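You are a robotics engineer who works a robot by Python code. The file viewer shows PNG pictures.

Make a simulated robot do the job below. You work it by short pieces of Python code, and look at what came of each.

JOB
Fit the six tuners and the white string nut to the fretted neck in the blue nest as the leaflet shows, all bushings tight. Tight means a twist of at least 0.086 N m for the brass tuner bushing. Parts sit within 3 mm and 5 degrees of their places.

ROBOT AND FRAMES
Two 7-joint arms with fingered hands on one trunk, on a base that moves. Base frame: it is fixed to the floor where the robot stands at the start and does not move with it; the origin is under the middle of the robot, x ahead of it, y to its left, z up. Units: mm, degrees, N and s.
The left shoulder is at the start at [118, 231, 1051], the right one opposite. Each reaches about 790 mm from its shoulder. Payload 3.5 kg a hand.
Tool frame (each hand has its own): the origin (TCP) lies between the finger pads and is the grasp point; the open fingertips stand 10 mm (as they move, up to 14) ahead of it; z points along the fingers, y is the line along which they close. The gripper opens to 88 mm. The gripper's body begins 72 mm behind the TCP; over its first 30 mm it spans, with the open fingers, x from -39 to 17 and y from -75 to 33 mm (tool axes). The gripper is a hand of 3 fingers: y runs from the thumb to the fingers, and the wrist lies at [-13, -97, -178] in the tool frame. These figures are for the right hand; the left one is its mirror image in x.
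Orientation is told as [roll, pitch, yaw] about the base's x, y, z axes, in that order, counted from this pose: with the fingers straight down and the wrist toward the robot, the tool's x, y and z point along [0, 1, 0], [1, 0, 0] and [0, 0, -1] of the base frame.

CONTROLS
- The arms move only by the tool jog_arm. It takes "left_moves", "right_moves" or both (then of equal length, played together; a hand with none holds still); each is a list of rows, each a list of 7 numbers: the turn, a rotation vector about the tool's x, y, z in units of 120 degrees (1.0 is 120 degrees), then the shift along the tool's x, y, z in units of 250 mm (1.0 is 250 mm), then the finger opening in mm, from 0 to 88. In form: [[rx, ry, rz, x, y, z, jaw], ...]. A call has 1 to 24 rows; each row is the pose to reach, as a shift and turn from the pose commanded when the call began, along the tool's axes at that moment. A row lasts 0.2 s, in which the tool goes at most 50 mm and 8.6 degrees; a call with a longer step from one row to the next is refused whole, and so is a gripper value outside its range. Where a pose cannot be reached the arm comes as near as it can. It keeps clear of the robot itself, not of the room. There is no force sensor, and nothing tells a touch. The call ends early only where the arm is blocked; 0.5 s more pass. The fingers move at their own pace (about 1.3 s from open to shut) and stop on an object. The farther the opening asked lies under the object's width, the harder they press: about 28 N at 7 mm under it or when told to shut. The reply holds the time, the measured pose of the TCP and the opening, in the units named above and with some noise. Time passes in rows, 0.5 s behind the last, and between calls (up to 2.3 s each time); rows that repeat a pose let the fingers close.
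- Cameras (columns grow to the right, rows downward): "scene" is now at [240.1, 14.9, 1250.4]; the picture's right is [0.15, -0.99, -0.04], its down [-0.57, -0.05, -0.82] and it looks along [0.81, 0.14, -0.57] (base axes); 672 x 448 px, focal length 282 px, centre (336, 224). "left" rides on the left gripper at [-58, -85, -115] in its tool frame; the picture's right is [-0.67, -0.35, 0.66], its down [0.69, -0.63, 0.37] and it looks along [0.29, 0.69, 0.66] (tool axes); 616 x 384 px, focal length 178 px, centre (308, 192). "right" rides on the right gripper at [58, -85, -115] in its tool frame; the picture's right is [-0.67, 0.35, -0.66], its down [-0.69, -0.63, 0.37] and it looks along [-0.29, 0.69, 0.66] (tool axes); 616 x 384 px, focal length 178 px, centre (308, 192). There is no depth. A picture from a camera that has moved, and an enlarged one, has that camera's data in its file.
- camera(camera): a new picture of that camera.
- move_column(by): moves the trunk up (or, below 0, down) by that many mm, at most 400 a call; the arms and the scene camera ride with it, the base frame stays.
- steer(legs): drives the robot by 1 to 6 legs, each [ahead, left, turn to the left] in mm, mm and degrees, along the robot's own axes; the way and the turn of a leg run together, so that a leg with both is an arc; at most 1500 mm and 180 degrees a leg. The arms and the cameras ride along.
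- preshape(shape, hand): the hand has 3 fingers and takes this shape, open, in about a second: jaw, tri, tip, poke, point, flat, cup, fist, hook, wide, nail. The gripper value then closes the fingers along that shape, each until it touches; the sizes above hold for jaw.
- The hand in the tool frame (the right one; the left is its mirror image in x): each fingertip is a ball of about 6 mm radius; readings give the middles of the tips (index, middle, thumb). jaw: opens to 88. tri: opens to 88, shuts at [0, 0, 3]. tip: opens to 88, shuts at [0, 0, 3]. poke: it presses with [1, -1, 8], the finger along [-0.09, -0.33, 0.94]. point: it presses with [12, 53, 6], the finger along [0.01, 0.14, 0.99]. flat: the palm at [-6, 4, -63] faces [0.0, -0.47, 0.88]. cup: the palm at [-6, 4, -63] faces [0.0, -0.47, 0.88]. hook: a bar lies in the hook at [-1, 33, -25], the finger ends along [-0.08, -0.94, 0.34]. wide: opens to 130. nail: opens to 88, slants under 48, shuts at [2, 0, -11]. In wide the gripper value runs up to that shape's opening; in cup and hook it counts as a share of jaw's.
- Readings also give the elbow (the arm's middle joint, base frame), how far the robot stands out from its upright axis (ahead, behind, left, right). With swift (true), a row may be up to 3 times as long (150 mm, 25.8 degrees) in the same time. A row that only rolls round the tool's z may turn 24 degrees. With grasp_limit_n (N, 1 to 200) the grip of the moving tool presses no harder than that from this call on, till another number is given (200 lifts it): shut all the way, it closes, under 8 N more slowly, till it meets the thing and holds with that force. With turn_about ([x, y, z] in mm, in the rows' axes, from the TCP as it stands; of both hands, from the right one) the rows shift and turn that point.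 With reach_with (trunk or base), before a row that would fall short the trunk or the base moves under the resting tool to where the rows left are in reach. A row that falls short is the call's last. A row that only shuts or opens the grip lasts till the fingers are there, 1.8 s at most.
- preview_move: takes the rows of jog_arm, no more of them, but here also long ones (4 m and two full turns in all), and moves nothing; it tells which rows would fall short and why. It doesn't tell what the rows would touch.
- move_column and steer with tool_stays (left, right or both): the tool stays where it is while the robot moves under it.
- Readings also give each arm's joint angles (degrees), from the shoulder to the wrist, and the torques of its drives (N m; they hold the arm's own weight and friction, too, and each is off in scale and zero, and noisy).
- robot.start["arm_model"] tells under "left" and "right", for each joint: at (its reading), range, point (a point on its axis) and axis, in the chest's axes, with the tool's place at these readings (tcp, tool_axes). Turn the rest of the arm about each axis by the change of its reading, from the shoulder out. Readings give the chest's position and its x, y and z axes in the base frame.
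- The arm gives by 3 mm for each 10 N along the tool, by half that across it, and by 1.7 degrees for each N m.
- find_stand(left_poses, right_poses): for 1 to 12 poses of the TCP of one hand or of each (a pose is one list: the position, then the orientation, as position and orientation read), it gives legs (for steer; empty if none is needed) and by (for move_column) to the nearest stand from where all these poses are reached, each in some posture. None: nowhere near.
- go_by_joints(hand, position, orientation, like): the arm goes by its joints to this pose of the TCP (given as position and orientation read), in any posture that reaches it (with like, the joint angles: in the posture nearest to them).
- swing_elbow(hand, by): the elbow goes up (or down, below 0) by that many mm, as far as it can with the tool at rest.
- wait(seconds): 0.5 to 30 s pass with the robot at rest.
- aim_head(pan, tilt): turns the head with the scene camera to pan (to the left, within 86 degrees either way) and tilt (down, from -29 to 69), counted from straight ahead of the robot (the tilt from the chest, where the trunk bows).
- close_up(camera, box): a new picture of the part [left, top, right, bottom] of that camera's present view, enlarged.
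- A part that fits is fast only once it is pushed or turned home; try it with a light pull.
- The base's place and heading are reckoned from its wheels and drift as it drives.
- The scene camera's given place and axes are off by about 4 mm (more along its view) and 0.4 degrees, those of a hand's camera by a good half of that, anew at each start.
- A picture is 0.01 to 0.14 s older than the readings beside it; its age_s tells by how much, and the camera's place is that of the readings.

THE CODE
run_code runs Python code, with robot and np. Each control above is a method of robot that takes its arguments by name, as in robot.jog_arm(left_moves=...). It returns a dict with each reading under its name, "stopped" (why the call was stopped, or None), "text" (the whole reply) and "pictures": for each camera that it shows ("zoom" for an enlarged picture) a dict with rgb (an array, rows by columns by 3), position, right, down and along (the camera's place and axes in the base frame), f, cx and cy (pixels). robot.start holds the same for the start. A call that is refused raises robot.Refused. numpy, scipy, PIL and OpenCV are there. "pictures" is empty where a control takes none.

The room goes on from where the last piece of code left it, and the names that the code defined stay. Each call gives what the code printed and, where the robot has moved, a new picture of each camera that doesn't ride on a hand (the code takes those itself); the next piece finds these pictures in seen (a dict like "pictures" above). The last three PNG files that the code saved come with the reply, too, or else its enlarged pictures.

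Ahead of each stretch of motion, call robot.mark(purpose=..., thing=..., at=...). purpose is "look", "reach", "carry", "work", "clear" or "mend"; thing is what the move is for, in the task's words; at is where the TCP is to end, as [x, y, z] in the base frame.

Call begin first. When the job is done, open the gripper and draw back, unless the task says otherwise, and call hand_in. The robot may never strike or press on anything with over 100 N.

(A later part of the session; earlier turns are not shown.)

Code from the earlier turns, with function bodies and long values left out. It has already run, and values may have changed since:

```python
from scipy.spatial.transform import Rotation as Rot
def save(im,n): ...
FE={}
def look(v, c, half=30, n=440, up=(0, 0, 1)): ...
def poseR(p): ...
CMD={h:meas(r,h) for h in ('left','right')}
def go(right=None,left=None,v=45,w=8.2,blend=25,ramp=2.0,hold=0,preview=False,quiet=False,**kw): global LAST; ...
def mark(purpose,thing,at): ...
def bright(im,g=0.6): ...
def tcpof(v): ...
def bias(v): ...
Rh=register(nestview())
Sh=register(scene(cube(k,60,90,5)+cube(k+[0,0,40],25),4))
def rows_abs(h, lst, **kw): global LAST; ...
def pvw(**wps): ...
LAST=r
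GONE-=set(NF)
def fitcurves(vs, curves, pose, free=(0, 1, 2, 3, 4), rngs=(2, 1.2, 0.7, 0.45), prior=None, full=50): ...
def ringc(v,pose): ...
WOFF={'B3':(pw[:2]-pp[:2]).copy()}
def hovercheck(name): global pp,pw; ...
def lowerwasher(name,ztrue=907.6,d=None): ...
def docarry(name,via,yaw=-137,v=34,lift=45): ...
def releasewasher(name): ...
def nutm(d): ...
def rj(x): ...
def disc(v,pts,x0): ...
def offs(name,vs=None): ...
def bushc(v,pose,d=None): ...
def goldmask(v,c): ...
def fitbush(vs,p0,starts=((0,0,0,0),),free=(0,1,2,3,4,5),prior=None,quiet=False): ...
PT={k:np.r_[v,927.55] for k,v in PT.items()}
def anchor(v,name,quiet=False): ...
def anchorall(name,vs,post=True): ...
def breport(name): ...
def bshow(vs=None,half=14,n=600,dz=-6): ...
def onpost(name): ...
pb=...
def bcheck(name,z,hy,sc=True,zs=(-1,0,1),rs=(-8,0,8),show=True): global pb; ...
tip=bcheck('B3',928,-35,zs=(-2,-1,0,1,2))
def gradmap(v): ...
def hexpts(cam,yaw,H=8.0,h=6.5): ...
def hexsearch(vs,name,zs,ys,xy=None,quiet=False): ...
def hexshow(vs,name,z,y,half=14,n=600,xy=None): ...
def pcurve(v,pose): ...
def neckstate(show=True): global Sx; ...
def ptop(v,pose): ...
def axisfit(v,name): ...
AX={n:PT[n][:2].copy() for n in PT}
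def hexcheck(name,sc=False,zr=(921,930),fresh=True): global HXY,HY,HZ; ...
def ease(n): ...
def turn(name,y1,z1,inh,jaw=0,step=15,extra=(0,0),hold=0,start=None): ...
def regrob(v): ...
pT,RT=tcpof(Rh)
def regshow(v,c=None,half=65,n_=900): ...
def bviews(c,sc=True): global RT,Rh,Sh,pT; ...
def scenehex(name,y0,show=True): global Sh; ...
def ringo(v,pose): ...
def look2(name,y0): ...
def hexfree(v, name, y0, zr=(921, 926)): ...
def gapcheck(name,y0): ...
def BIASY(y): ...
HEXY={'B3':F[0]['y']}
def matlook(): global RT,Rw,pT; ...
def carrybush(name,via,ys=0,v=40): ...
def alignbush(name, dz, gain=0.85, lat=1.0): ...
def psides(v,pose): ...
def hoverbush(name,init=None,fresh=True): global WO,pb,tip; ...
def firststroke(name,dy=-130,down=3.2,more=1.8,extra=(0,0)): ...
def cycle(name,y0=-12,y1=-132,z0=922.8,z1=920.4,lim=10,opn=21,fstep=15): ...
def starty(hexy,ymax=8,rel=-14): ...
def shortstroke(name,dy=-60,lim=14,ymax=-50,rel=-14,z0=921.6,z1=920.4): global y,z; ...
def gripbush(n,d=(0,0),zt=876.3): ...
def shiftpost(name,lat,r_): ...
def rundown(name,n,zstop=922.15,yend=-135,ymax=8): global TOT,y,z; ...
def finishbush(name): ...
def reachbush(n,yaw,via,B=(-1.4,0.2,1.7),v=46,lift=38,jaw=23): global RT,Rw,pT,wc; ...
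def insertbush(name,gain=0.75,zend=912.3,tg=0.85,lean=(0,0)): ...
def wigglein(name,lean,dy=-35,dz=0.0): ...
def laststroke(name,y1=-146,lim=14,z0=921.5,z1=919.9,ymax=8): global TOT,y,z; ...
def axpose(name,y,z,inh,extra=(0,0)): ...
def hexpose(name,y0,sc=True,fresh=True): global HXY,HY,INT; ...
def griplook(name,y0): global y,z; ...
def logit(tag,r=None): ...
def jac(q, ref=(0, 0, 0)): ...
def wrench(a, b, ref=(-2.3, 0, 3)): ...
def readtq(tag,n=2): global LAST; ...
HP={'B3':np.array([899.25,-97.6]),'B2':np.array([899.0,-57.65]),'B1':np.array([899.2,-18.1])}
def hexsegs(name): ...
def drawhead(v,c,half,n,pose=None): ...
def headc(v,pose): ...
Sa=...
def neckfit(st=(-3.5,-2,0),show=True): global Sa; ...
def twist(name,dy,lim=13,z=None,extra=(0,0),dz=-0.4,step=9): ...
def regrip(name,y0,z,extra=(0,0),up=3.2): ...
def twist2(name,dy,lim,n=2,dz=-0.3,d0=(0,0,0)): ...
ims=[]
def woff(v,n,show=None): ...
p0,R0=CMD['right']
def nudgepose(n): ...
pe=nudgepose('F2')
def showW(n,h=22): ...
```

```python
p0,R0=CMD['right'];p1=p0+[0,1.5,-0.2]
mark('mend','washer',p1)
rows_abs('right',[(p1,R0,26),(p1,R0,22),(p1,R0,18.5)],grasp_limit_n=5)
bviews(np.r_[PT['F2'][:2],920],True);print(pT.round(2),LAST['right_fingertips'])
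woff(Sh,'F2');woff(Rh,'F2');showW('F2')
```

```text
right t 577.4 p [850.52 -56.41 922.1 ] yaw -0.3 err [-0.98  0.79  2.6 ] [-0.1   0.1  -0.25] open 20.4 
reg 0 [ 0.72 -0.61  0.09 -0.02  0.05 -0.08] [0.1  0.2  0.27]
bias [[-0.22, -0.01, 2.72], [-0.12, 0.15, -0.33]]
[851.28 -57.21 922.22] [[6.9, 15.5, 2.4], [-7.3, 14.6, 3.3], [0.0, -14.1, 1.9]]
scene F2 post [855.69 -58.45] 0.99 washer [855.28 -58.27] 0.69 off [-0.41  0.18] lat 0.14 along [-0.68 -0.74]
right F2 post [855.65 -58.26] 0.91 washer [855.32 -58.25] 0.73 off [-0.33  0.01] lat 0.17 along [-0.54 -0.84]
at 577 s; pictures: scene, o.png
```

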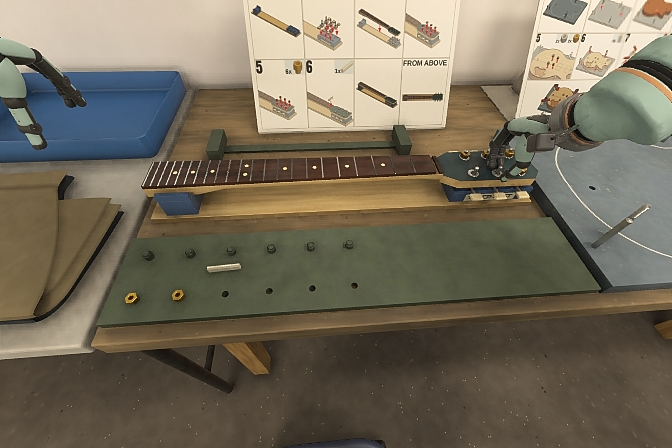

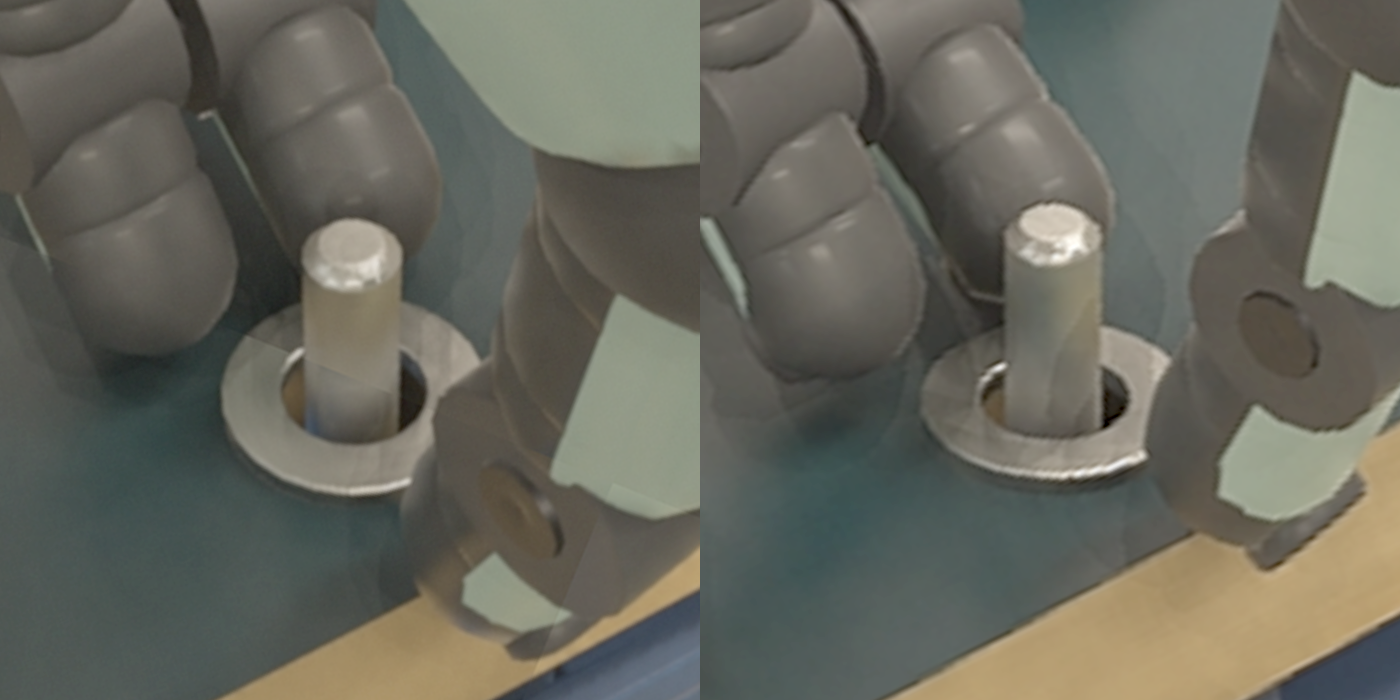

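```python
PT['F2'][:2]=[855.65,-58.2];WOFF['F2']=np.array([-0.35,0.05]);AX['F2']=PT['F2'][:2].copy();FE['xF2']=('wash',np.r_[PT['F2'][:2]+WOFF['F2'],914.35])
reachbush('b2',0,[((775,190,962),0)],v=48)
```

```text
right t 582.0 p [692.09 429.66 878.6 ] yaw -0.1 err [-1.06  1.11  2.8 ] [ 0.    0.1  -0.05] open 22.3 
reg right 6 0 / 0 dv [-0.42 -0.58 -0.27 -0.01 -0.25  0.15] med 0.069 0.000 sd [0.07 0.15 0.2 ]
tcp [692.06 429.16 878.36] bias [-1.1   0.6   2.56] bushing in tool [-0.4  -0.31  3.07] [[6.3, 17.3, 3.0], [-6.8, 17.8, 2.4], [-0.6, -18.0, 2.7]]
at 582 s; pictures: scene, o.png
```

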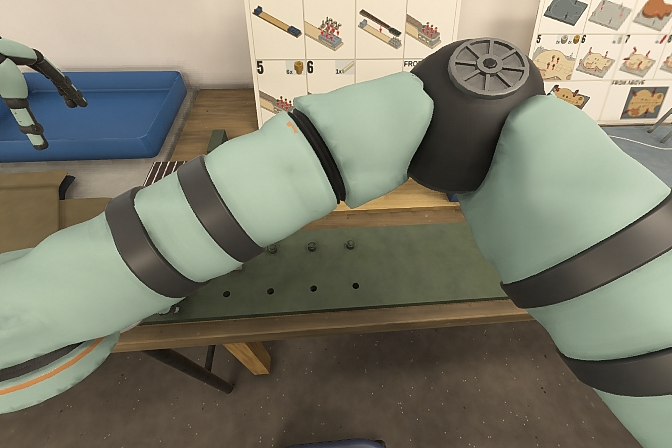

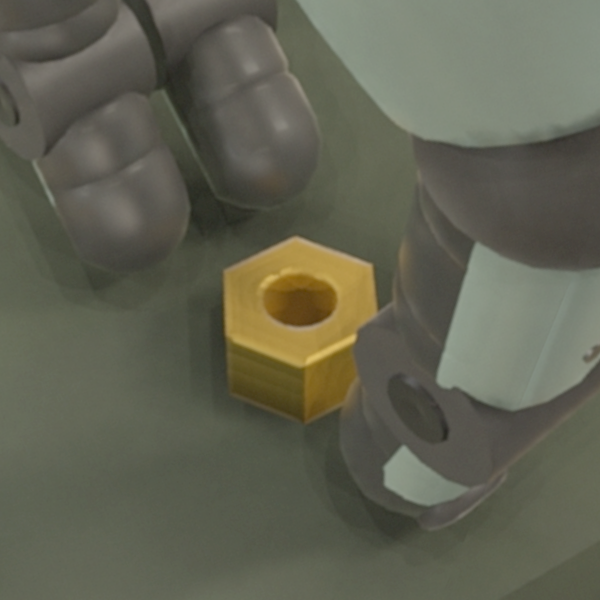

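```python
gripbush('b2',d=(-0.4,-0.1))
carrybush('F2',[((770,190,962),0)],v=44)
hoverbush('F2')
```

```text
right t 583.7 p [690.15 426.54 877.5 ] yaw -0.1 err [-2.61 -1.92  3.76] [ 0.    0.2  -0.05] open 3.9 
[[8.0, 9.6, 3.0], [-6.6, 7.5, 3.4], [-0.5, -8.9, 2.5]]
right t 588.1 p [855.92 -58.02 951.6 ] yaw -0.1 err [-0.53  0.68  2.9 ] [ 0.1   0.1  -0.05] open 4.8 
[[7.3, 11.1, 2.9], [-7.3, 5.3, 2.6], [0.6, -8.2, 1.6]]
reg 0 [ 0.74 -0.62 -0.03 -0.03  0.02 -0.01] [0.13 0.21 0.19]
bias [[0.54, 0.27, 2.05], [0.07, 0.12, -0.06]]
right washer shift [-0.13 -0.08] [0.9] post lateral -0.10 [0.94] right [-0.55 -0.83]
scene washer shift [-0.11 -0.13] [0.86] post lateral -0.03 [0.79] right [-0.68 -0.74]
bush [858.45 -55.13 950.88   1.22   4.37   5.76] [0.7, 0.67] 119.5
bush [858.47 -55.17 950.85   1.31   4.42   5.71] [0.69, 0.64] 115.8
bush [858.47 -55.16 950.86   1.32   4.46   5.7 ] [0.67, 0.64] 114.3
top [858.45 -55.13 950.88] tilt [1.2 4.4] hexyaw 5.8 | tip [857.28 -54.93 935.93] tip-post [1.63 3.27 8.38] | inhand [ 3.22  1.32 -0.13] rel yaw 5.8
at 588 s; pictures: scene, o.png
```

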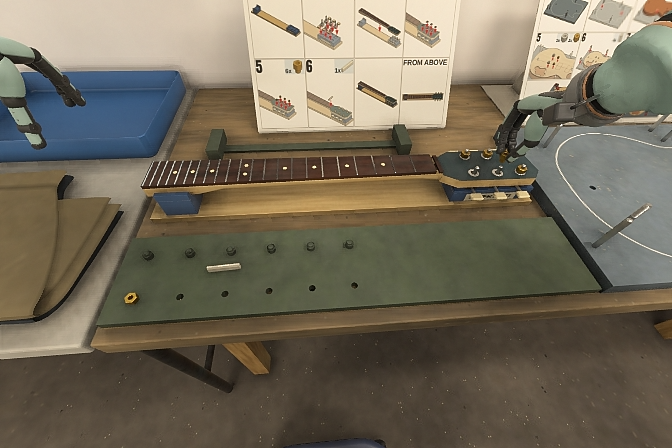

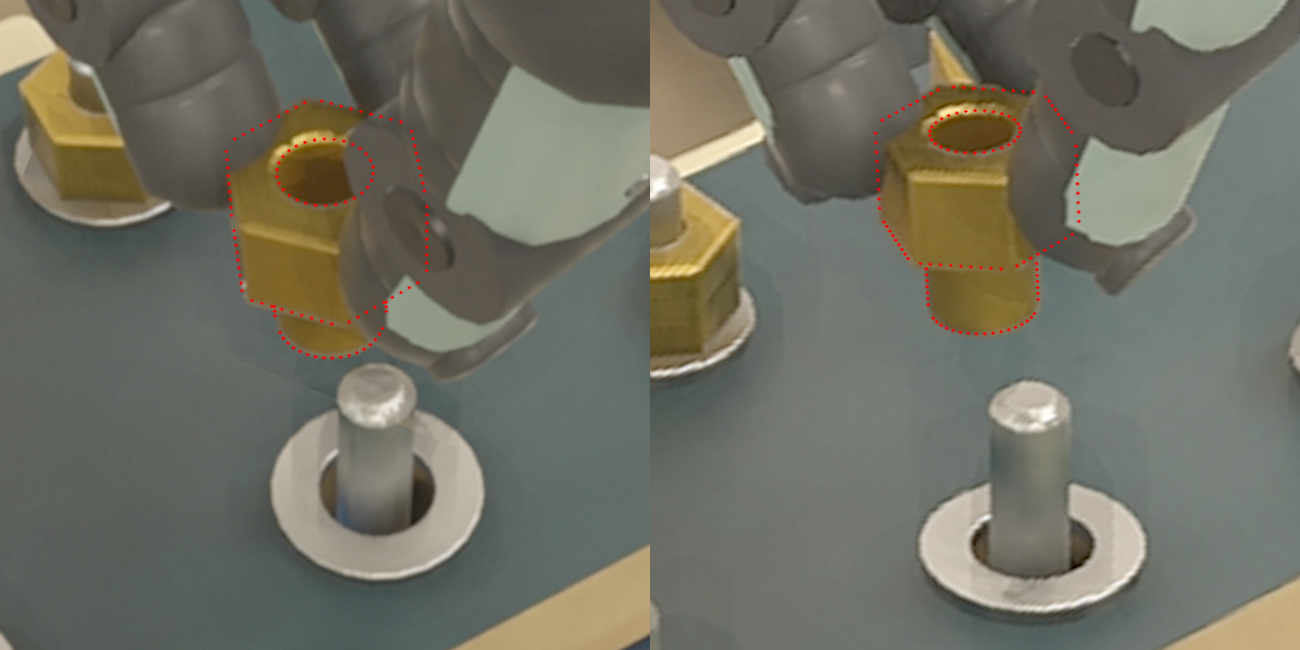

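```python
p1,R1_=alignbush('F2',3.0,lat=0.9);p0,R0=CMD['right']
mid=Rot.from_rotvec(Rot.from_matrix(R1_@R0.T).as_rotvec()*0.5).as_matrix()@R0
mark('carry','brass tuner bushing',p1-[0,0,20])
rows_abs('right',[((p0+p1)/2,mid,0),(p1,R1_,0)])
hoverbush('F2',np.array([3.2,1.3,-0.1]));print(LAST['right_fingertips'])
```

```text
right t 589.1 p [853.27 -61.18 945.4 ] yaw 0.0 err [-0.73  0.3   2.08] [-0.14  0.3   0.02] open 3.2 
reg 0 [ 0.86  0.54 -0.65  0.02  0.03 -0.05] [0.11 0.21 0.2 ]
bias [[-0.28, 0.57, 2.17], [-0.12, 0.32, -0.03]]
right washer shift [-0.14 -0.09] [0.9] post lateral -0.15 [0.81] right [-0.5  -0.86]
scene washer shift [-0.1  -0.15] [0.87] post lateral -0.03 [0.82] right [-0.68 -0.74]
bush [856.52 -57.06 945.35   5.     1.63  27.92] [0.78, 0.73] 127.5
bush [857.27 -57.4  945.01   7.45   2.66  34.63] [0.73, 0.66] 121.2
bush [857.31 -57.42 944.96   1.42   7.8  -25.24] [0.73, 0.66] 120.6
top [856.52 -57.06 945.35] tilt [5.  1.6] hexyaw 27.9 | tip [855.53 -56.1  930.41] tip-post [-0.12  2.1   2.86] | inhand [3.76 2.64 0.25] rel yaw 27.9
[[8.6, 9.0, 3.2], [-6.7, 3.6, 2.6], [-1.6, -7.6, 2.0]]
at 589 s; pictures: scene, o.png
```

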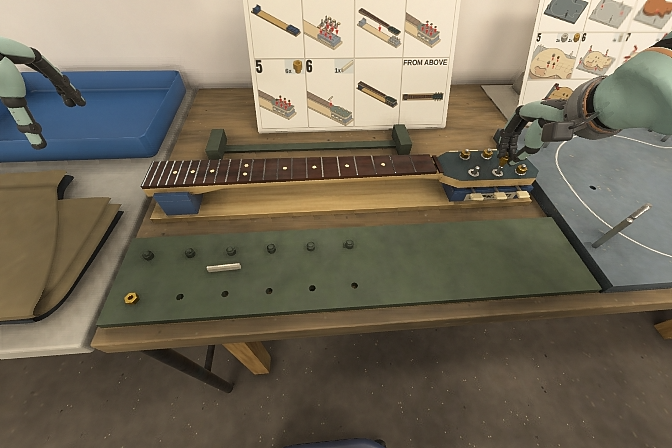

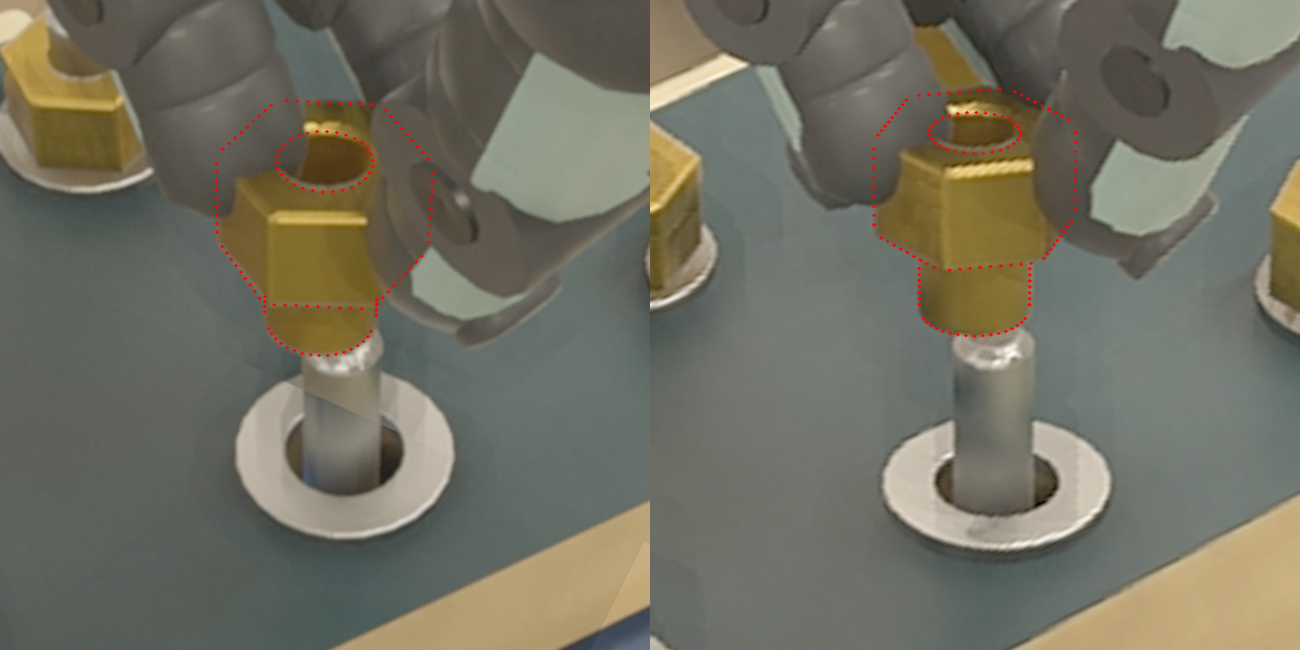

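```python
p0,R0=CMD['right'];p,R=tcpof(Rh);w=np.cross(poseR(pb)[:,2],[0,0,1.])*0.6;Rc=Rot.from_rotvec(w).as_matrix()
d=np.r_[(PT['F2'][:2]-tip[:2])*0.85,0]+Rc@(p-tip)-(p-tip);h=tip[2]-PT['F2'][2];R1=Rc@R0
print(d,h)
rows=[(p0+d-[0,0,0.5],R1,0),(p0+d-[0,0,h-0.8],R1,0),(p0+d-[0,0,h+1.5],R1,0),(p0+d-[0,0,h+4],R1,0)]
rows_abs('right',rows,grasp_limit_n=7)
hoverbush('F2',np.array([3.7,2.4,0.2]));print(LAST['right_fingertips'])
```

```text
[-0.49719813 -1.20681827  0.0917283 ] 2.8614134570464103
right t 590.2 p [852.18 -62.4  939.  ] yaw 0.2 err [-1.33  0.28  2.45] [ 0.07 -0.04  0.05] open 4.0 
reg 0 [ 1.47 -0.59 -0.34 -0.06  0.09 -0.07] [0.1 0.2 0.2]
bias [[0.18, 0.08, 2.12], [0.01, 0.05, -0.02]]
right washer shift [-0.15 -0.09] [0.85] post lateral -0.14 [0.58] right [-0.5  -0.87]
scene washer shift [-0.08 -0.11] [0.86] post lateral -0.06 [0.77] right [-0.68 -0.74]
bush [856.27 -58.43 938.73   2.43   1.18  22.23] [0.77, 0.72] 124.3
bush [856.85 -58.63 938.58   4.49   2.53  30.1 ] [0.74, 0.71] 118.9
bush [856.91 -58.68 938.52   0.38   5.18 -26.59] [0.72, 0.73] 118.9
top [856.27 -58.43 938.73] tilt [2.4 1.2] hexyaw 22.2 | tip [855.75 -57.96 923.74] tip-post [ 0.1   0.24 -3.81] | inhand [4.08 2.44 0.  ] rel yaw 22.0
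[[8.6, 9.0, 3.2], [-6.7, 3.6, 2.6], [-1.1, -6.5, 2.3]]
at 590 s; pictures: scene, o.png
```

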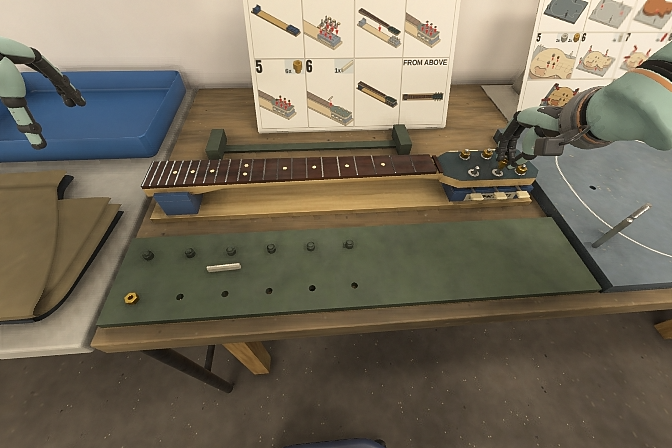

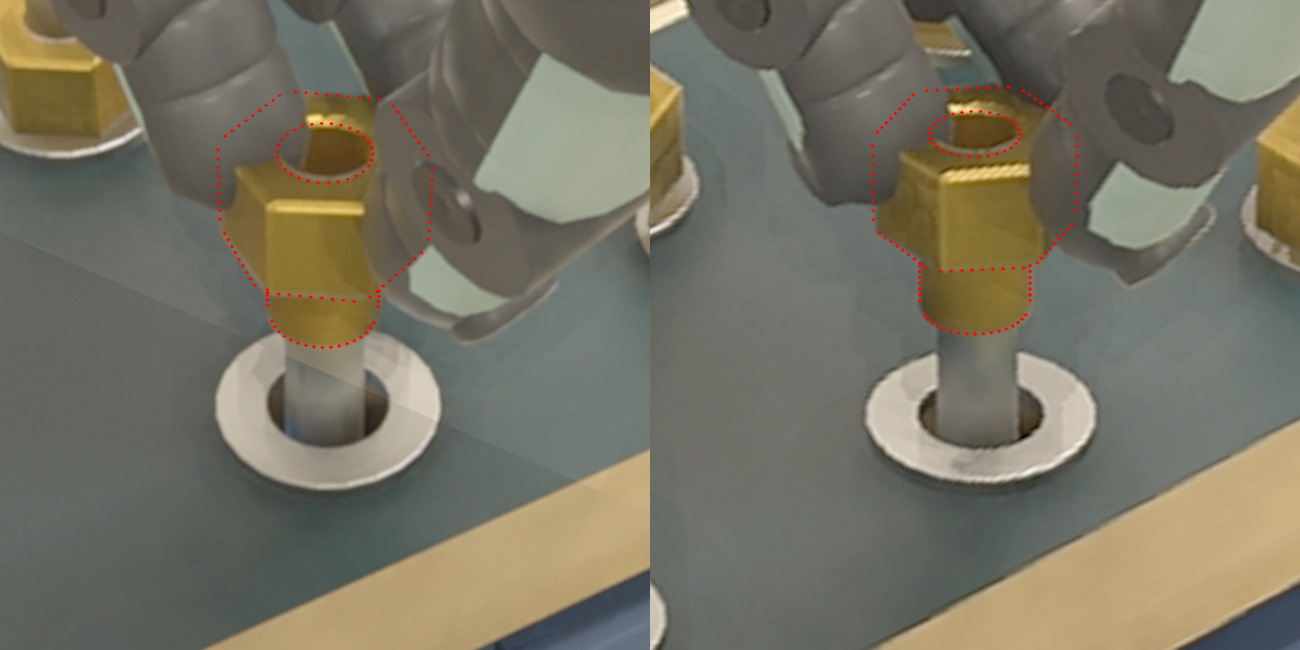

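```python
p0,R0=CMD['right'];p,R=tcpof(Rh);w=np.cross(poseR(pb)[:,2],[0,0,1.])*0.5;Rc=Rot.from_rotvec(w).as_matrix()
d=np.r_[(PT['F2'][:2]+[-0.15,0]-tip[:2])*0.7,0]+Rc@(p-tip)-(p-tip);R1=Rc@R0;L=tip[2]-912.3
rows=[(p0+d*f-[0,0,z],R1,0) for z,f in ((3,0.7),(6.5,1),(L-2,1),(L,1))]
mark('carry','brass tuner bushing',rows[-1][0])
z0=bias(Rh)[0][2];rows_abs('right',rows,grasp_limit_n=8)
bviews(np.r_[PT['F2'][:2],927.],True);print('z bias change %.2f'%(bias(Rh)[0][2]-z0),'tcp',pT.round(2),LAST['right_fingertips'])
save(np.hstack([bright(look(v,np.r_[PT['F2'][:2],921.],15,600)['rgb'],0.6) for v in (Rh,Sh)]),'o.png')
```

```text
right t 591.3 p [850.9  -62.65 927.  ] yaw 0.4 err [-2.17 -0.03  1.86] [-0.02 -0.14  0.13] open 2.1 
reg 0 [ 1.25  0.68  0.06  0.03  0.09 -0.11] [0.1  0.2  0.21]
bias [[-0.75, 0.52, 2.28], [0.0, -0.04, 0.02]]
z bias change 0.16 tcp [852.32 -62.1  927.42] [[8.6, 9.0, 3.2], [-6.7, 3.6, 2.6], [-0.3, -7.0, 2.2]]
at 591 s; pictures: scene, o.png
```

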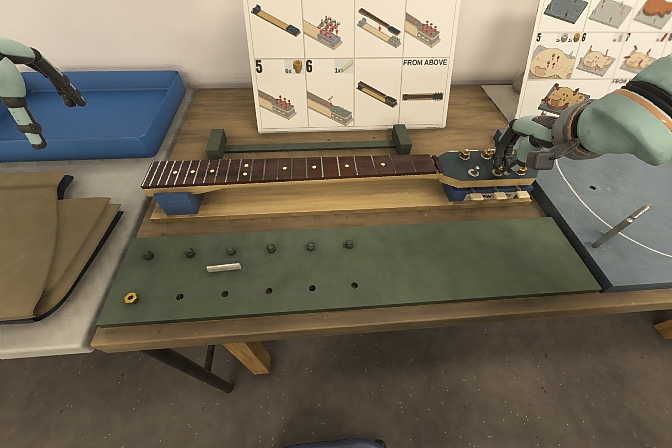

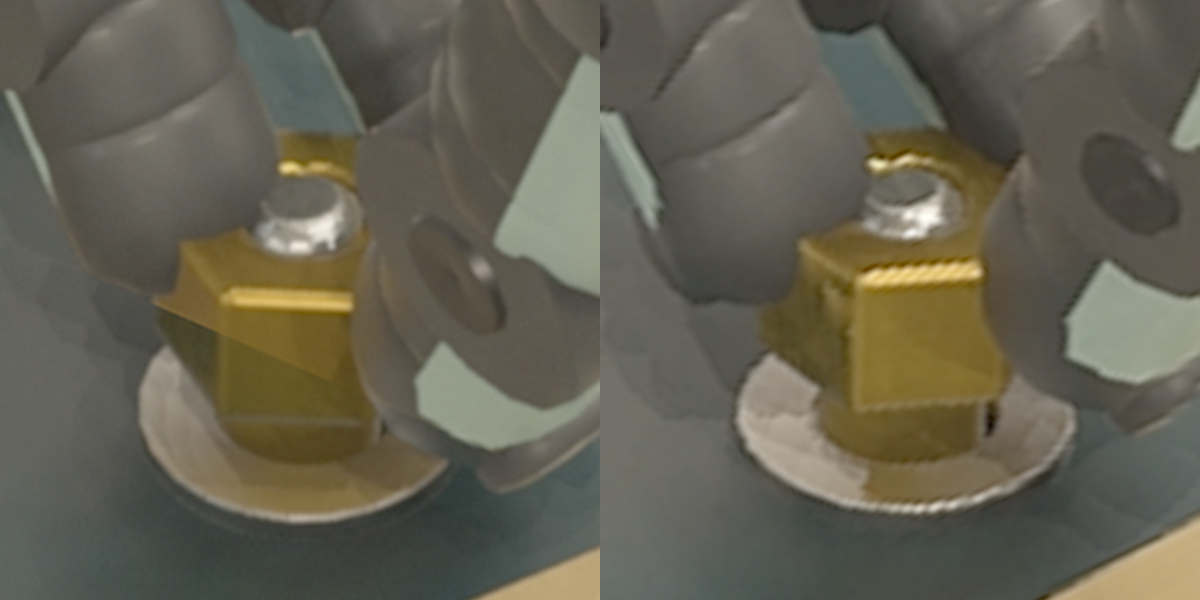

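```python
AX['F2']=np.array([855.75,-58.2])
firststroke('F2',dy=-125,down=3.3,more=1.4)
z,y,im=scenehex('F2',-110);TOT=22-y;print(TOT);save(im,'o2.png');q=neckfit(st=(0,-2))
```

```text
every row is in reach
right t 594.0 p [855.32 -52.74 924.2 ] yaw -125.0 err [-1.24  1.11  3.76] [-0.12  0.24 -0.28] open 2.0 
[127.4, 52.6, -119.2, 73.3, -128.8, 149.1, -84.8]
scene axis [856.15 -58.49] 0.66 hex z 924.70 yaw -83 score 59 open 2.0 [[8.8, 10.0, 2.5], [-6.6, 0.8, 1.3], [-1.4, -6.2, 1.5]]
105.0
reg scene 1 0 / 0 dv [-0.01  0.05  0.03  0.01 -0.    0.  ] med 0.000 0.000 sd [0.37 0.4  0.44]
[ 0.55  0.   -0.43 -0.12 -0.41 -0.01] [0.7]
[ 0.54  0.   -0.43 -0.12 -0.41 -0.  ] [0.69]
at 594 s; pictures: scene, o2.png, o.png
```

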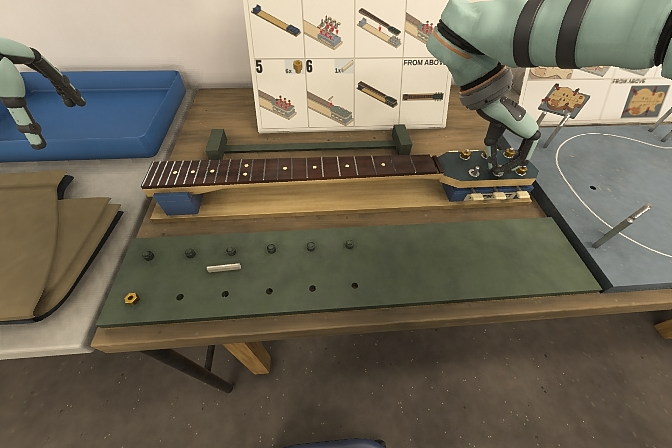

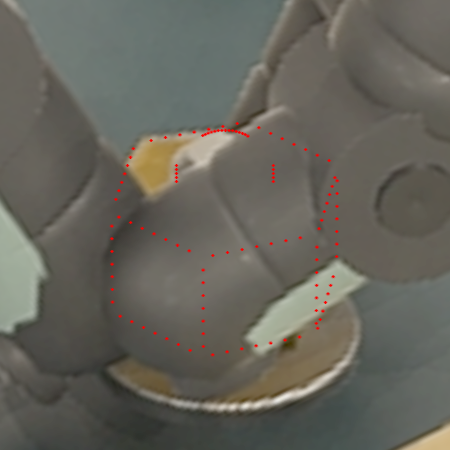

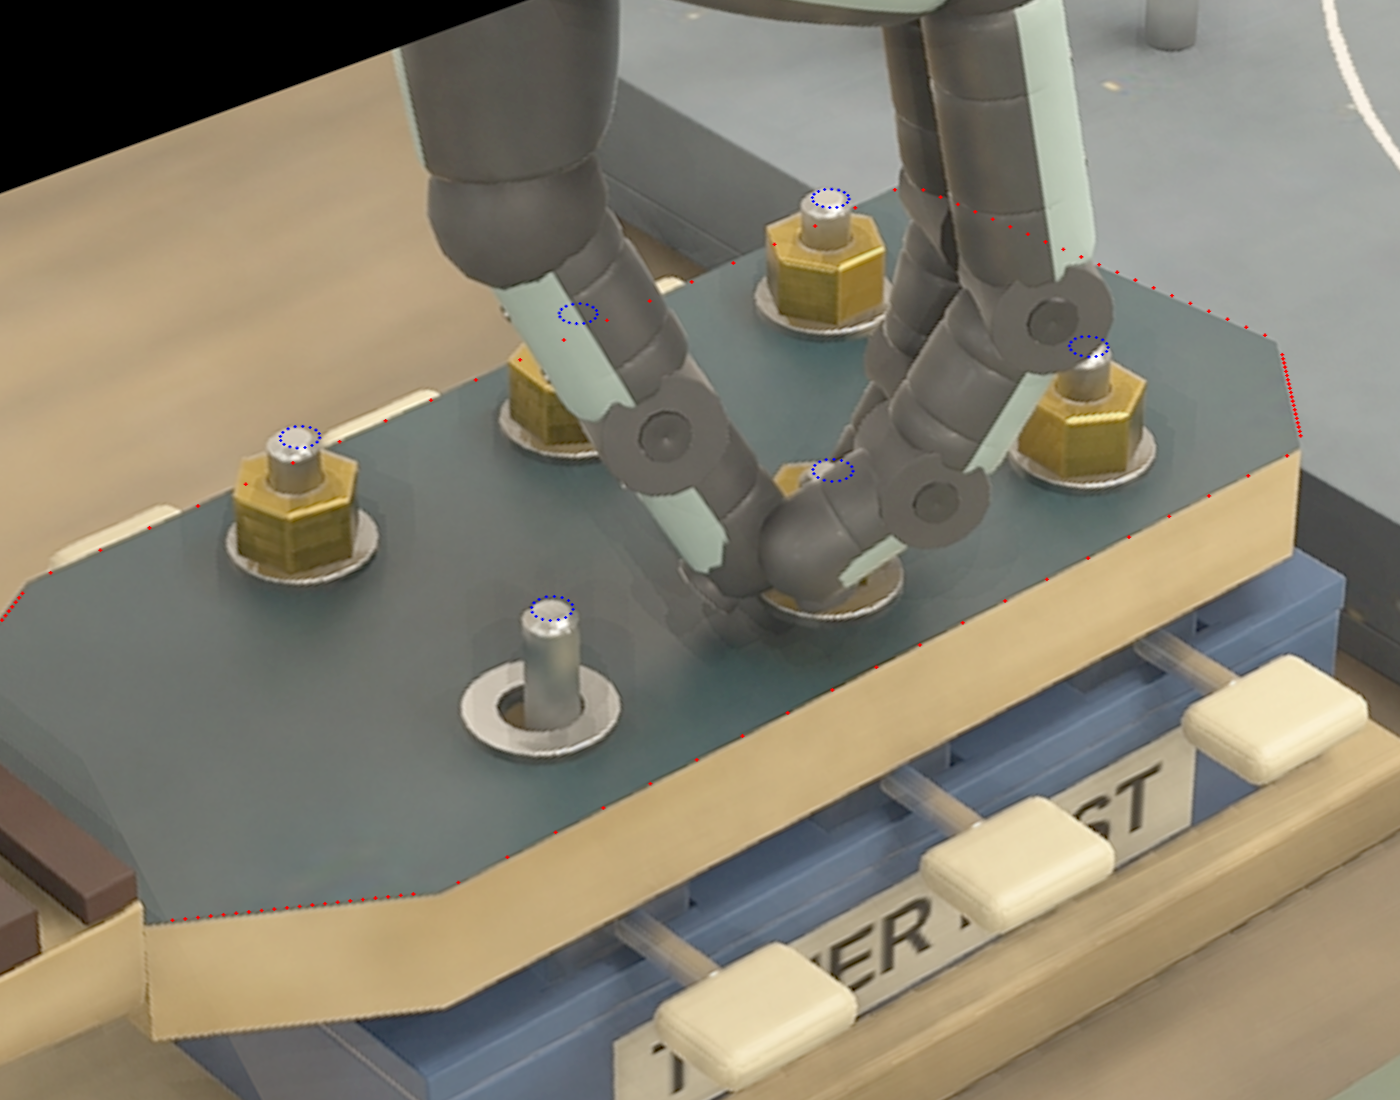

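```python
GONE.add('xF2')
bviews(np.r_[PT['F2'][:2],924],False);f=hexfree(Rh,'F2',-103,zr=(923,927));print({k:np.round(f[k],2) for k in ('xy','z','y','score')},pT.round(2));save(f['im'],'o.png')
```

```text
reg 0 [-1.96 -0.36  0.34 -0.03 -0.09 -0.12] [0.1  0.16 0.18]
bias [[-2.61, 0.95, 3.61], [-0.15, 0.15, -0.4]]
{'xy': array([855.69, -57.37]), 'z': 925.29, 'y': -99.5, 'score': 212} [853.95 -52.91 924.05]
at 594 s; pictures: o.png
```

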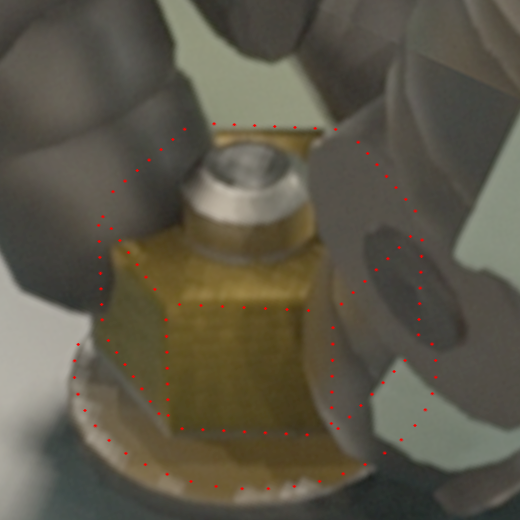

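```python
y=-99.5;z=924.75;TOT=121.;inh=np.array([-2.0,0.0]);AX['F2']=np.array([855.75,-58.0])
rundown('F2',4,ymax=4,zstop=921.9)
```

```text
right t 600.0 p [858.2  -59.82 925.8 ] yaw -135.2 err [-1.05  0.29  4.05] [-0.35 -0.07 -0.25] open 4.6 
scene axis [856.13 -57.91] 0.92 hex z 924.20 yaw -142 score 345 open 4.6 [[8.3, 3.5, 3.0], [-6.8, 10.1, 3.7], [-1.0, -10.6, 2.0]]
  stroke from -25.5 rel -7.0 turned 102.5 total 223.5
right t 606.5 p [857.52 -59.95 923.9 ] yaw -135.1 err [-1.74  0.16  2.7 ] [ 0.07  0.21 -0.15] open 6.9 
scene axis [856.15 -57.99] 0.77 hex z 923.90 yaw -146 score 321 open 6.9 [[8.4, 5.4, 2.8], [-7.3, 9.5, 2.6], [-0.1, -9.0, 2.4]]
  stroke from -8.0 rel -11.0 turned 124.0 total 347.5
right t 612.3 p [857.87 -60.19 924.  ] yaw -135.1 err [-1.39 -0.08  3.1 ] [ 0.07  0.21 -0.15] open 3.0 
scene axis [856.09 -57.76] 0.84 hex z 923.35 yaw -153 score 292 open 3.0 [[7.5, 5.9, 4.5], [-8.4, 9.7, 3.6], [0.4, -9.7, 1.9]]
  stroke from -12.0 rel -18.0 turned 127.0 total 474.5
right t 618.2 p [858.38 -59.18 923.  ] yaw -135.1 err [-0.87  0.94  2.65] [ 0.21  0.21 -0.05] open 3.8 
scene axis [856.1  -57.72] 0.97 hex z 923.20 yaw -152 score 308 open 3.8 [[6.7, 4.3, 3.0], [-8.4, 9.7, 3.6], [0.4, -9.7, 1.9]]
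  stroke from -19.0 rel -17.0 turned 119.0 total 593.5
at 619 s; pictures: scene, o.png
```

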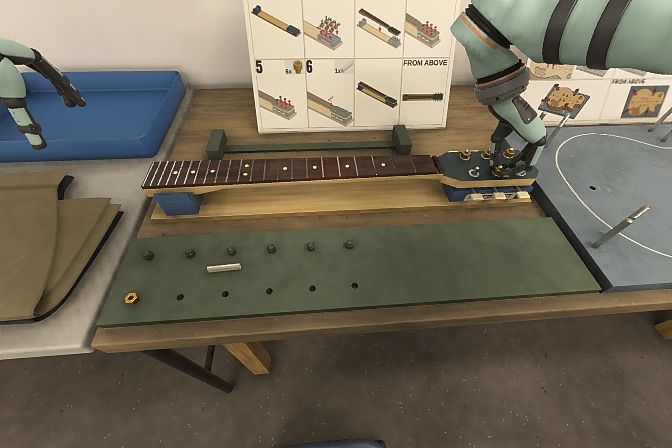

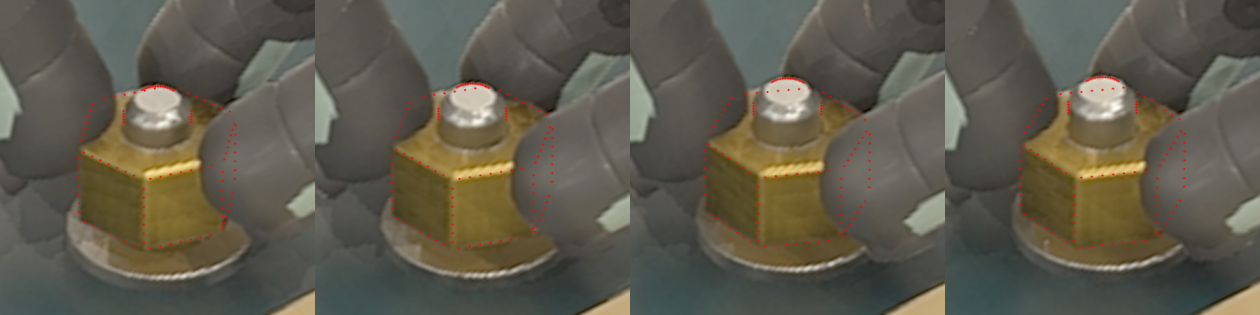

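```python
rundown('F2',4,ymax=4,zstop=921.95)
q=neckfit(st=(0,-2),show=False)
```

```text
right t 624.6 p [856.99 -59.85 923.9 ] yaw -134.9 err [-2.27  0.26  3.7 ] [-0.    0.14  0.05] open 6.8 
scene axis [856.47 -57.68] 0.92 hex z 922.85 yaw -152 score 280 open 6.8 [[6.9, 3.7, 1.7], [-6.8, 7.2, 4.2], [-0.4, -11.2, 1.7]]
  stroke from -18.0 rel -17.0 turned 120.0 total 713.5
right t 631.0 p [857.21 -59.4  923.7 ] yaw -135.6 err [-2.05  0.71  3.5 ] [-0.07  0.07 -0.55] open 5.8 
scene axis [856.24 -58.26] 0.99 hex z 922.40 yaw -145 score 308 open 5.8 [[7.3, 4.7, 2.3], [-7.6, 9.7, 4.0], [-0.3, -10.2, 1.7]]
  stroke from -18.0 rel -10.0 turned 113.0 total 826.5
right t 636.9 p [858.63 -59.94 923.5 ] yaw -135.7 err [-0.62  0.17  3.3 ] [-0.14  0.   -0.65] open 5.3 
scene axis [855.67 -57.72] 0.92 hex z 922.05 yaw -155 score 301 open 5.3 [[6.7, 4.5, 2.2], [-7.5, 10.5, 3.9], [1.1, -7.7, 2.1]]
  stroke from -11.0 rel -20.0 turned 130.0 total 956.5
right t 643.2 p [857.95 -60.08 926.1 ] yaw -134.9 err [-1.31  0.04  5.9 ] [0.07 0.07 0.05] open 5.9 
scene axis [853.47 -55.36] 0.55 hex z 924.35 yaw -140 score 402 open 5.9 [[6.8, 2.3, 1.9], [-7.1, 9.0, 2.0], [0.1, -5.9, 0.4]]
  stroke from -21.0 rel -5.0 turned 105.0 total 1061.5
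look
reg scene 1 0 / 0 dv [ 0.04  0.04  0.04  0.01 -0.01 -0.  ] med 0.000 0.000 sd [0.37 0.4  0.44]
[ 0.38  0.   -0.24 -0.11 -0.44  0.03] [0.67]
[ 0.38  0.   -0.24 -0.11 -0.45  0.03] [0.67]
at 643 s; pictures: scene, o.png
```

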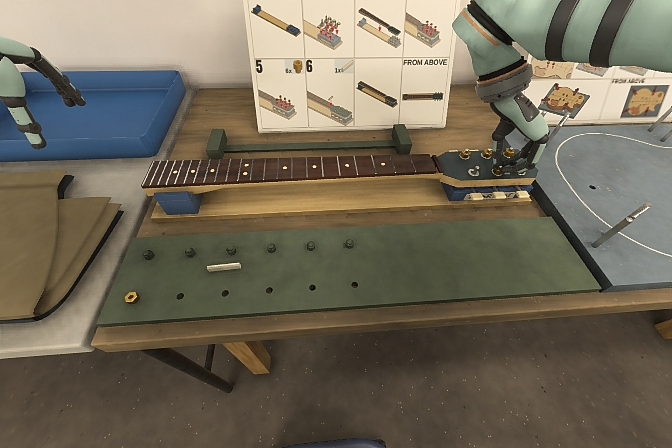

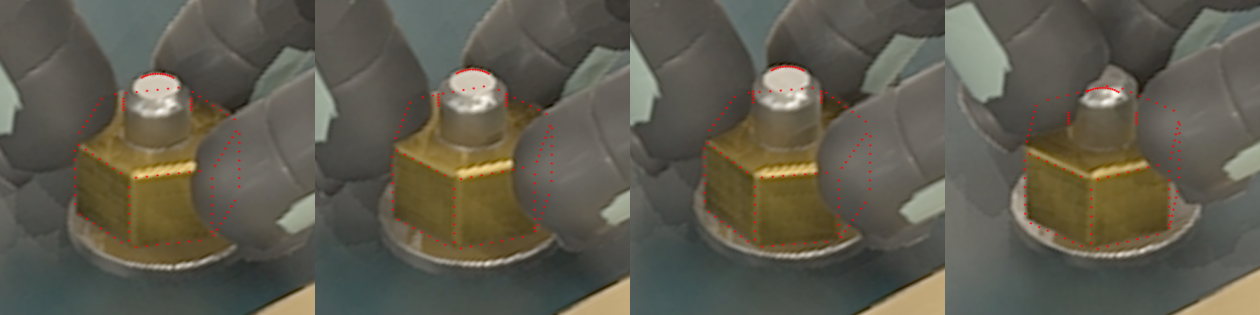

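```python
p0,R0=CMD['right']
mark('clear','brass tuner bushing',p0+[0,0,22])
rows_abs('right',[(p0+[0,0,4],R0,14),(p0+[0,0,12],R0,26),(p0+[0,0,22],R0,26)])
F=gapcheck('F2',-140);woff(Sh,'F1');woff(Rh,'F1')
```

```text
right t 645.1 p [857.2  -59.91 943.8 ] yaw -134.9 err [-2.05  0.2   1.6 ] [0.07 0.07 0.05] open 26.5 
reg 0 [-1.53 -0.35 -0.6   0.01 -0.11 -0.14] [0.13 0.19 0.16]
bias [[-2.13, -0.8, 1.25], [0.08, -0.04, -0.09]]
scene axis [856.29 -57.89] z 922.03 yaw -139.0 score 973 head top over washer 8.03 [1.0]
right axis [856.01 -57.75] z 923.03 yaw -136.0 score 471 head top over washer 8.77 [0.76]
washer off [-0.49 -0.12] tcp [857.13 -60.92 943.45] axis in tool [-3.02 -1.41 20.43]
scene F1 post [855.61 -18.45] 0.9 washer [856.95 -17.96] 0.85 off [1.35 0.49] lat -1.22 along [-0.62 -0.78]
right F1 post [855.12 -18.48] 0.67 washer [857.04 -18.29] 0.88 off [1.91 0.2 ] lat 0.56 along [0.19 0.98]
at 645 s; pictures: scene, o.png
```

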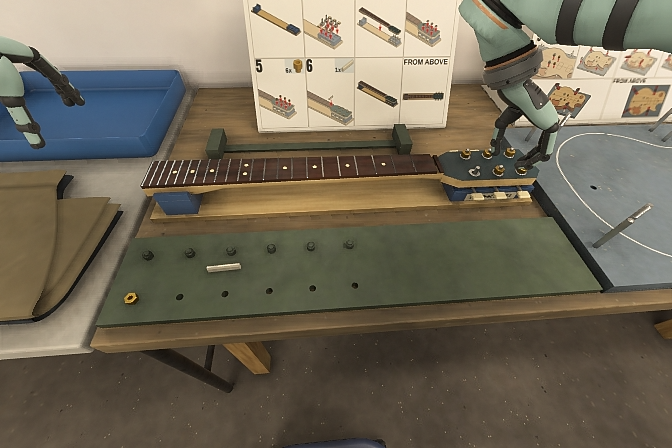

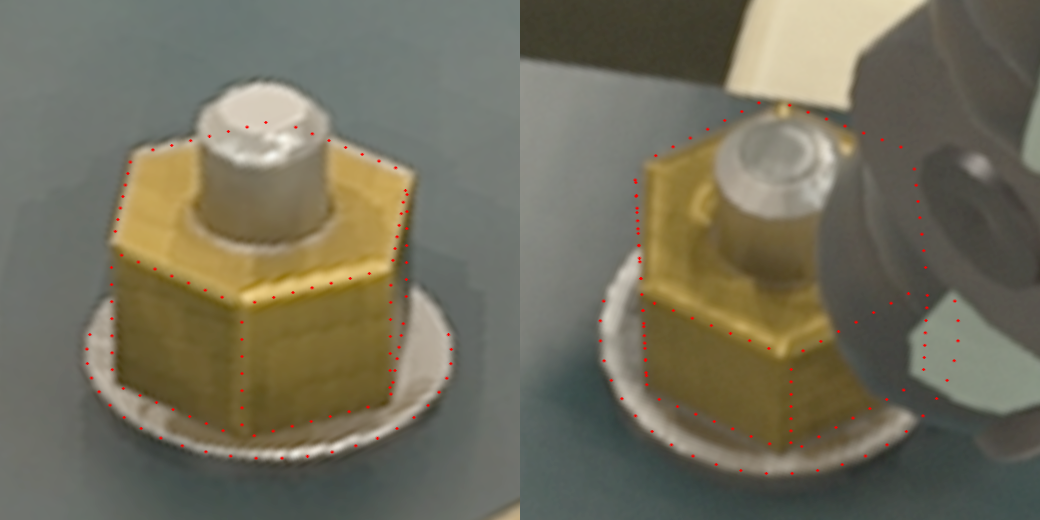

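```python
HEXY['F2']=-139.;HP['F2']=np.array([856.05,-57.85]);hexsegs('F2');TOTS={'F2':1061}
PT['F1'][:2]=[855.55,-18.4];AX['F1']=PT['F1'][:2].copy();WOFF['F1']=np.array([1.55,0.3]);FE['xF1']=('wash',np.r_[PT['F1'][:2]+WOFF['F1'],914.35])
p0,R0=CMD['right'];pe=np.r_[PT['F1'][:2]+[-4.1,0.6],919.8]
mark('mend','washer',pe)
go(right=[((p0+pe)/2+[0,0,14],-66,26),(pe+[0,0,20],-5,26),(pe,0,26)],v=30,blend=10,ramp=0.6)
bviews(np.r_[PT['F1'][:2],920],True);print(pT.round(2),LAST['right_fingertips'])
woff(Sh,'F1');woff(Rh,'F1');showW('F1')
```

```text
right t 649.4 p [849.32 -18.25 921.2 ] yaw -0.2 err [-2.13 -0.45  1.4 ] [-0.1   0.3  -0.15] open 26.5 
reg 0 [ 0.93  0.39  0.08  0.01  0.04 -0.1 ] [0.15 0.21 0.24]
bias [[-0.37, -0.32, 2.23], [-0.09, 0.34, -0.25]]
[851.08 -18.12 922.03] [[7.0, 19.2, 2.6], [-6.7, 18.9, 3.2], [0.4, -19.2, 1.5]]
scene F1 post [855.63 -18.48] 0.94 washer [856.94 -17.96] 0.83 off [1.3  0.52] lat -1.22 along [-0.62 -0.78]
right F1 post [855.67 -18.5 ] 0.93 washer [856.92 -18.06] 0.86 off [1.25 0.44] lat -1.04 along [-0.53 -0.85]
at 649 s; pictures: scene, o.png
```

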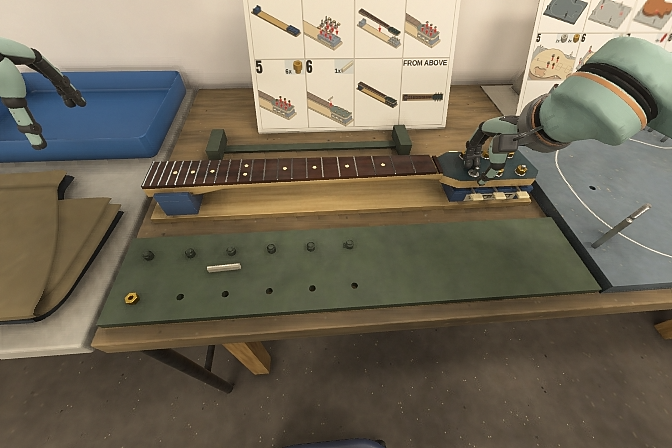

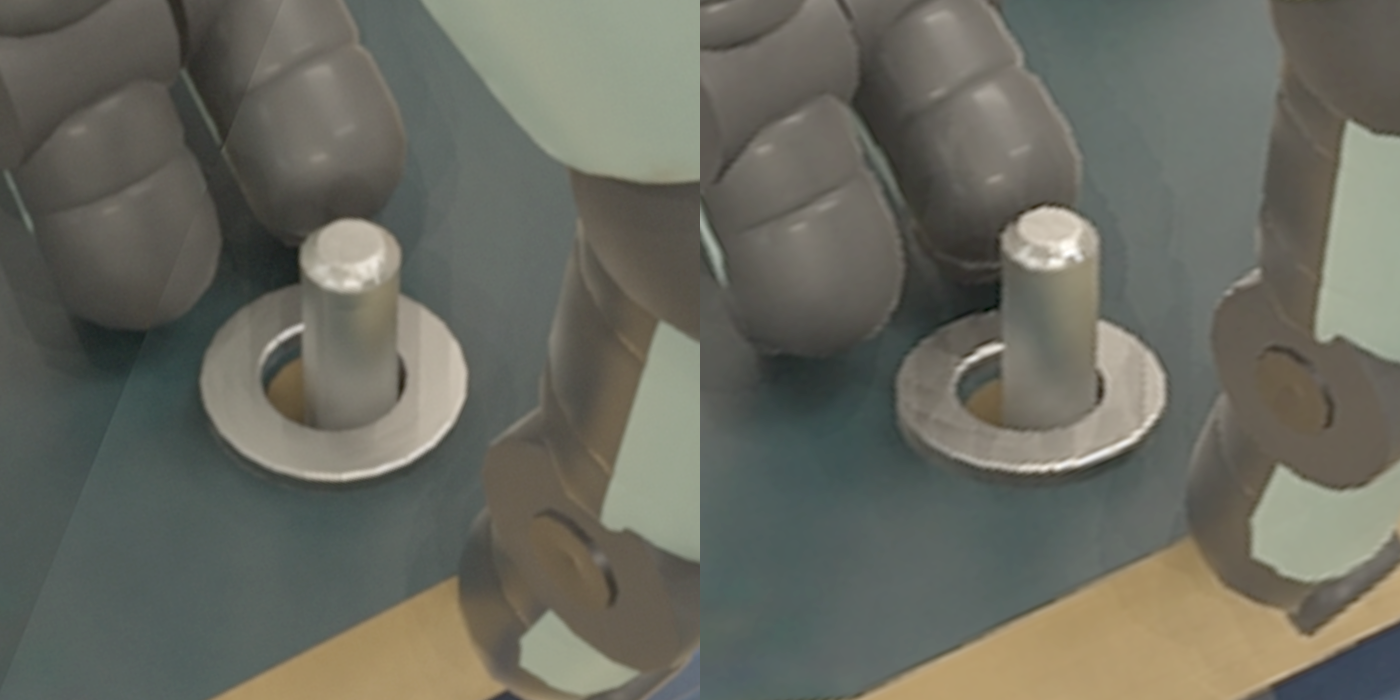

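```python
p0,R0=CMD['right']
rows_abs('right',[(p0,R0,22.6),(p0,R0,19.4)],grasp_limit_n=5)
bviews(np.r_[PT['F1'][:2],920],True);print(pT.round(2),LAST['right_fingertips'])
woff(Sh,'F1');woff(Rh,'F1');showW('F1')
t=FE['b1'][1]+[1,0,0]
for yy in (0,15,30,45,60):
    print(yy,str(pvw(right=[(p0+[0,0,38],None,23),(np.array([775,230,962.]),yy*0.6,23),(t+[0,0,32],yy,23),(t,yy,23)]))[:250])
```

```text
right t 650.5 p [849.42 -18.23 921.2 ] yaw -0.2 err [-2.03 -0.43  1.4 ] [-0.1   0.3  -0.15] open 19.2 
reg 0 [ 0.85  0.35  0.06  0.03  0.04 -0.1 ] [0.15 0.21 0.24]
bias [[-0.32, -0.31, 2.19], [-0.07, 0.34, -0.25]]
[851.13 -18.11 921.99] [[6.4, 15.2, 2.7], [-6.6, 16.3, 2.4], [0.1, -15.0, 1.1]]
scene F1 post [855.58 -18.37] 0.96 washer [856.87 -17.81] 0.68 off [1.29 0.56] lat -1.24 along [-0.62 -0.78]
right F1 post [855.62 -18.54] 0.93 washer [856.89 -18.09] 0.72 off [1.27 0.45] lat -1.06 along [-0.53 -0.85]
0 (17, "right hand would fall short: row 13, 14, 15, 16, 17 (row 13: the arm would meet the robot's body; short by 11.0 mm and 0.0 degrees; the last pose is in reach with the trunk moved by 100.0 mm; with reach_with the robot looks for a place from whi
15 (17, "right hand would fall short: row 14 (row 14: the arm would meet the robot's body; short by 9.0 mm and 0.0 degrees; another posture of the arm reaches the last pose; with reach_with the robot looks for a place from which the rows are in reach)")
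30 (17, 'every row is in reach')
45 (17, 'every row is in reach')
60 (18, 'every row is in reach')
at 651 s; pictures: scene, o.png
```

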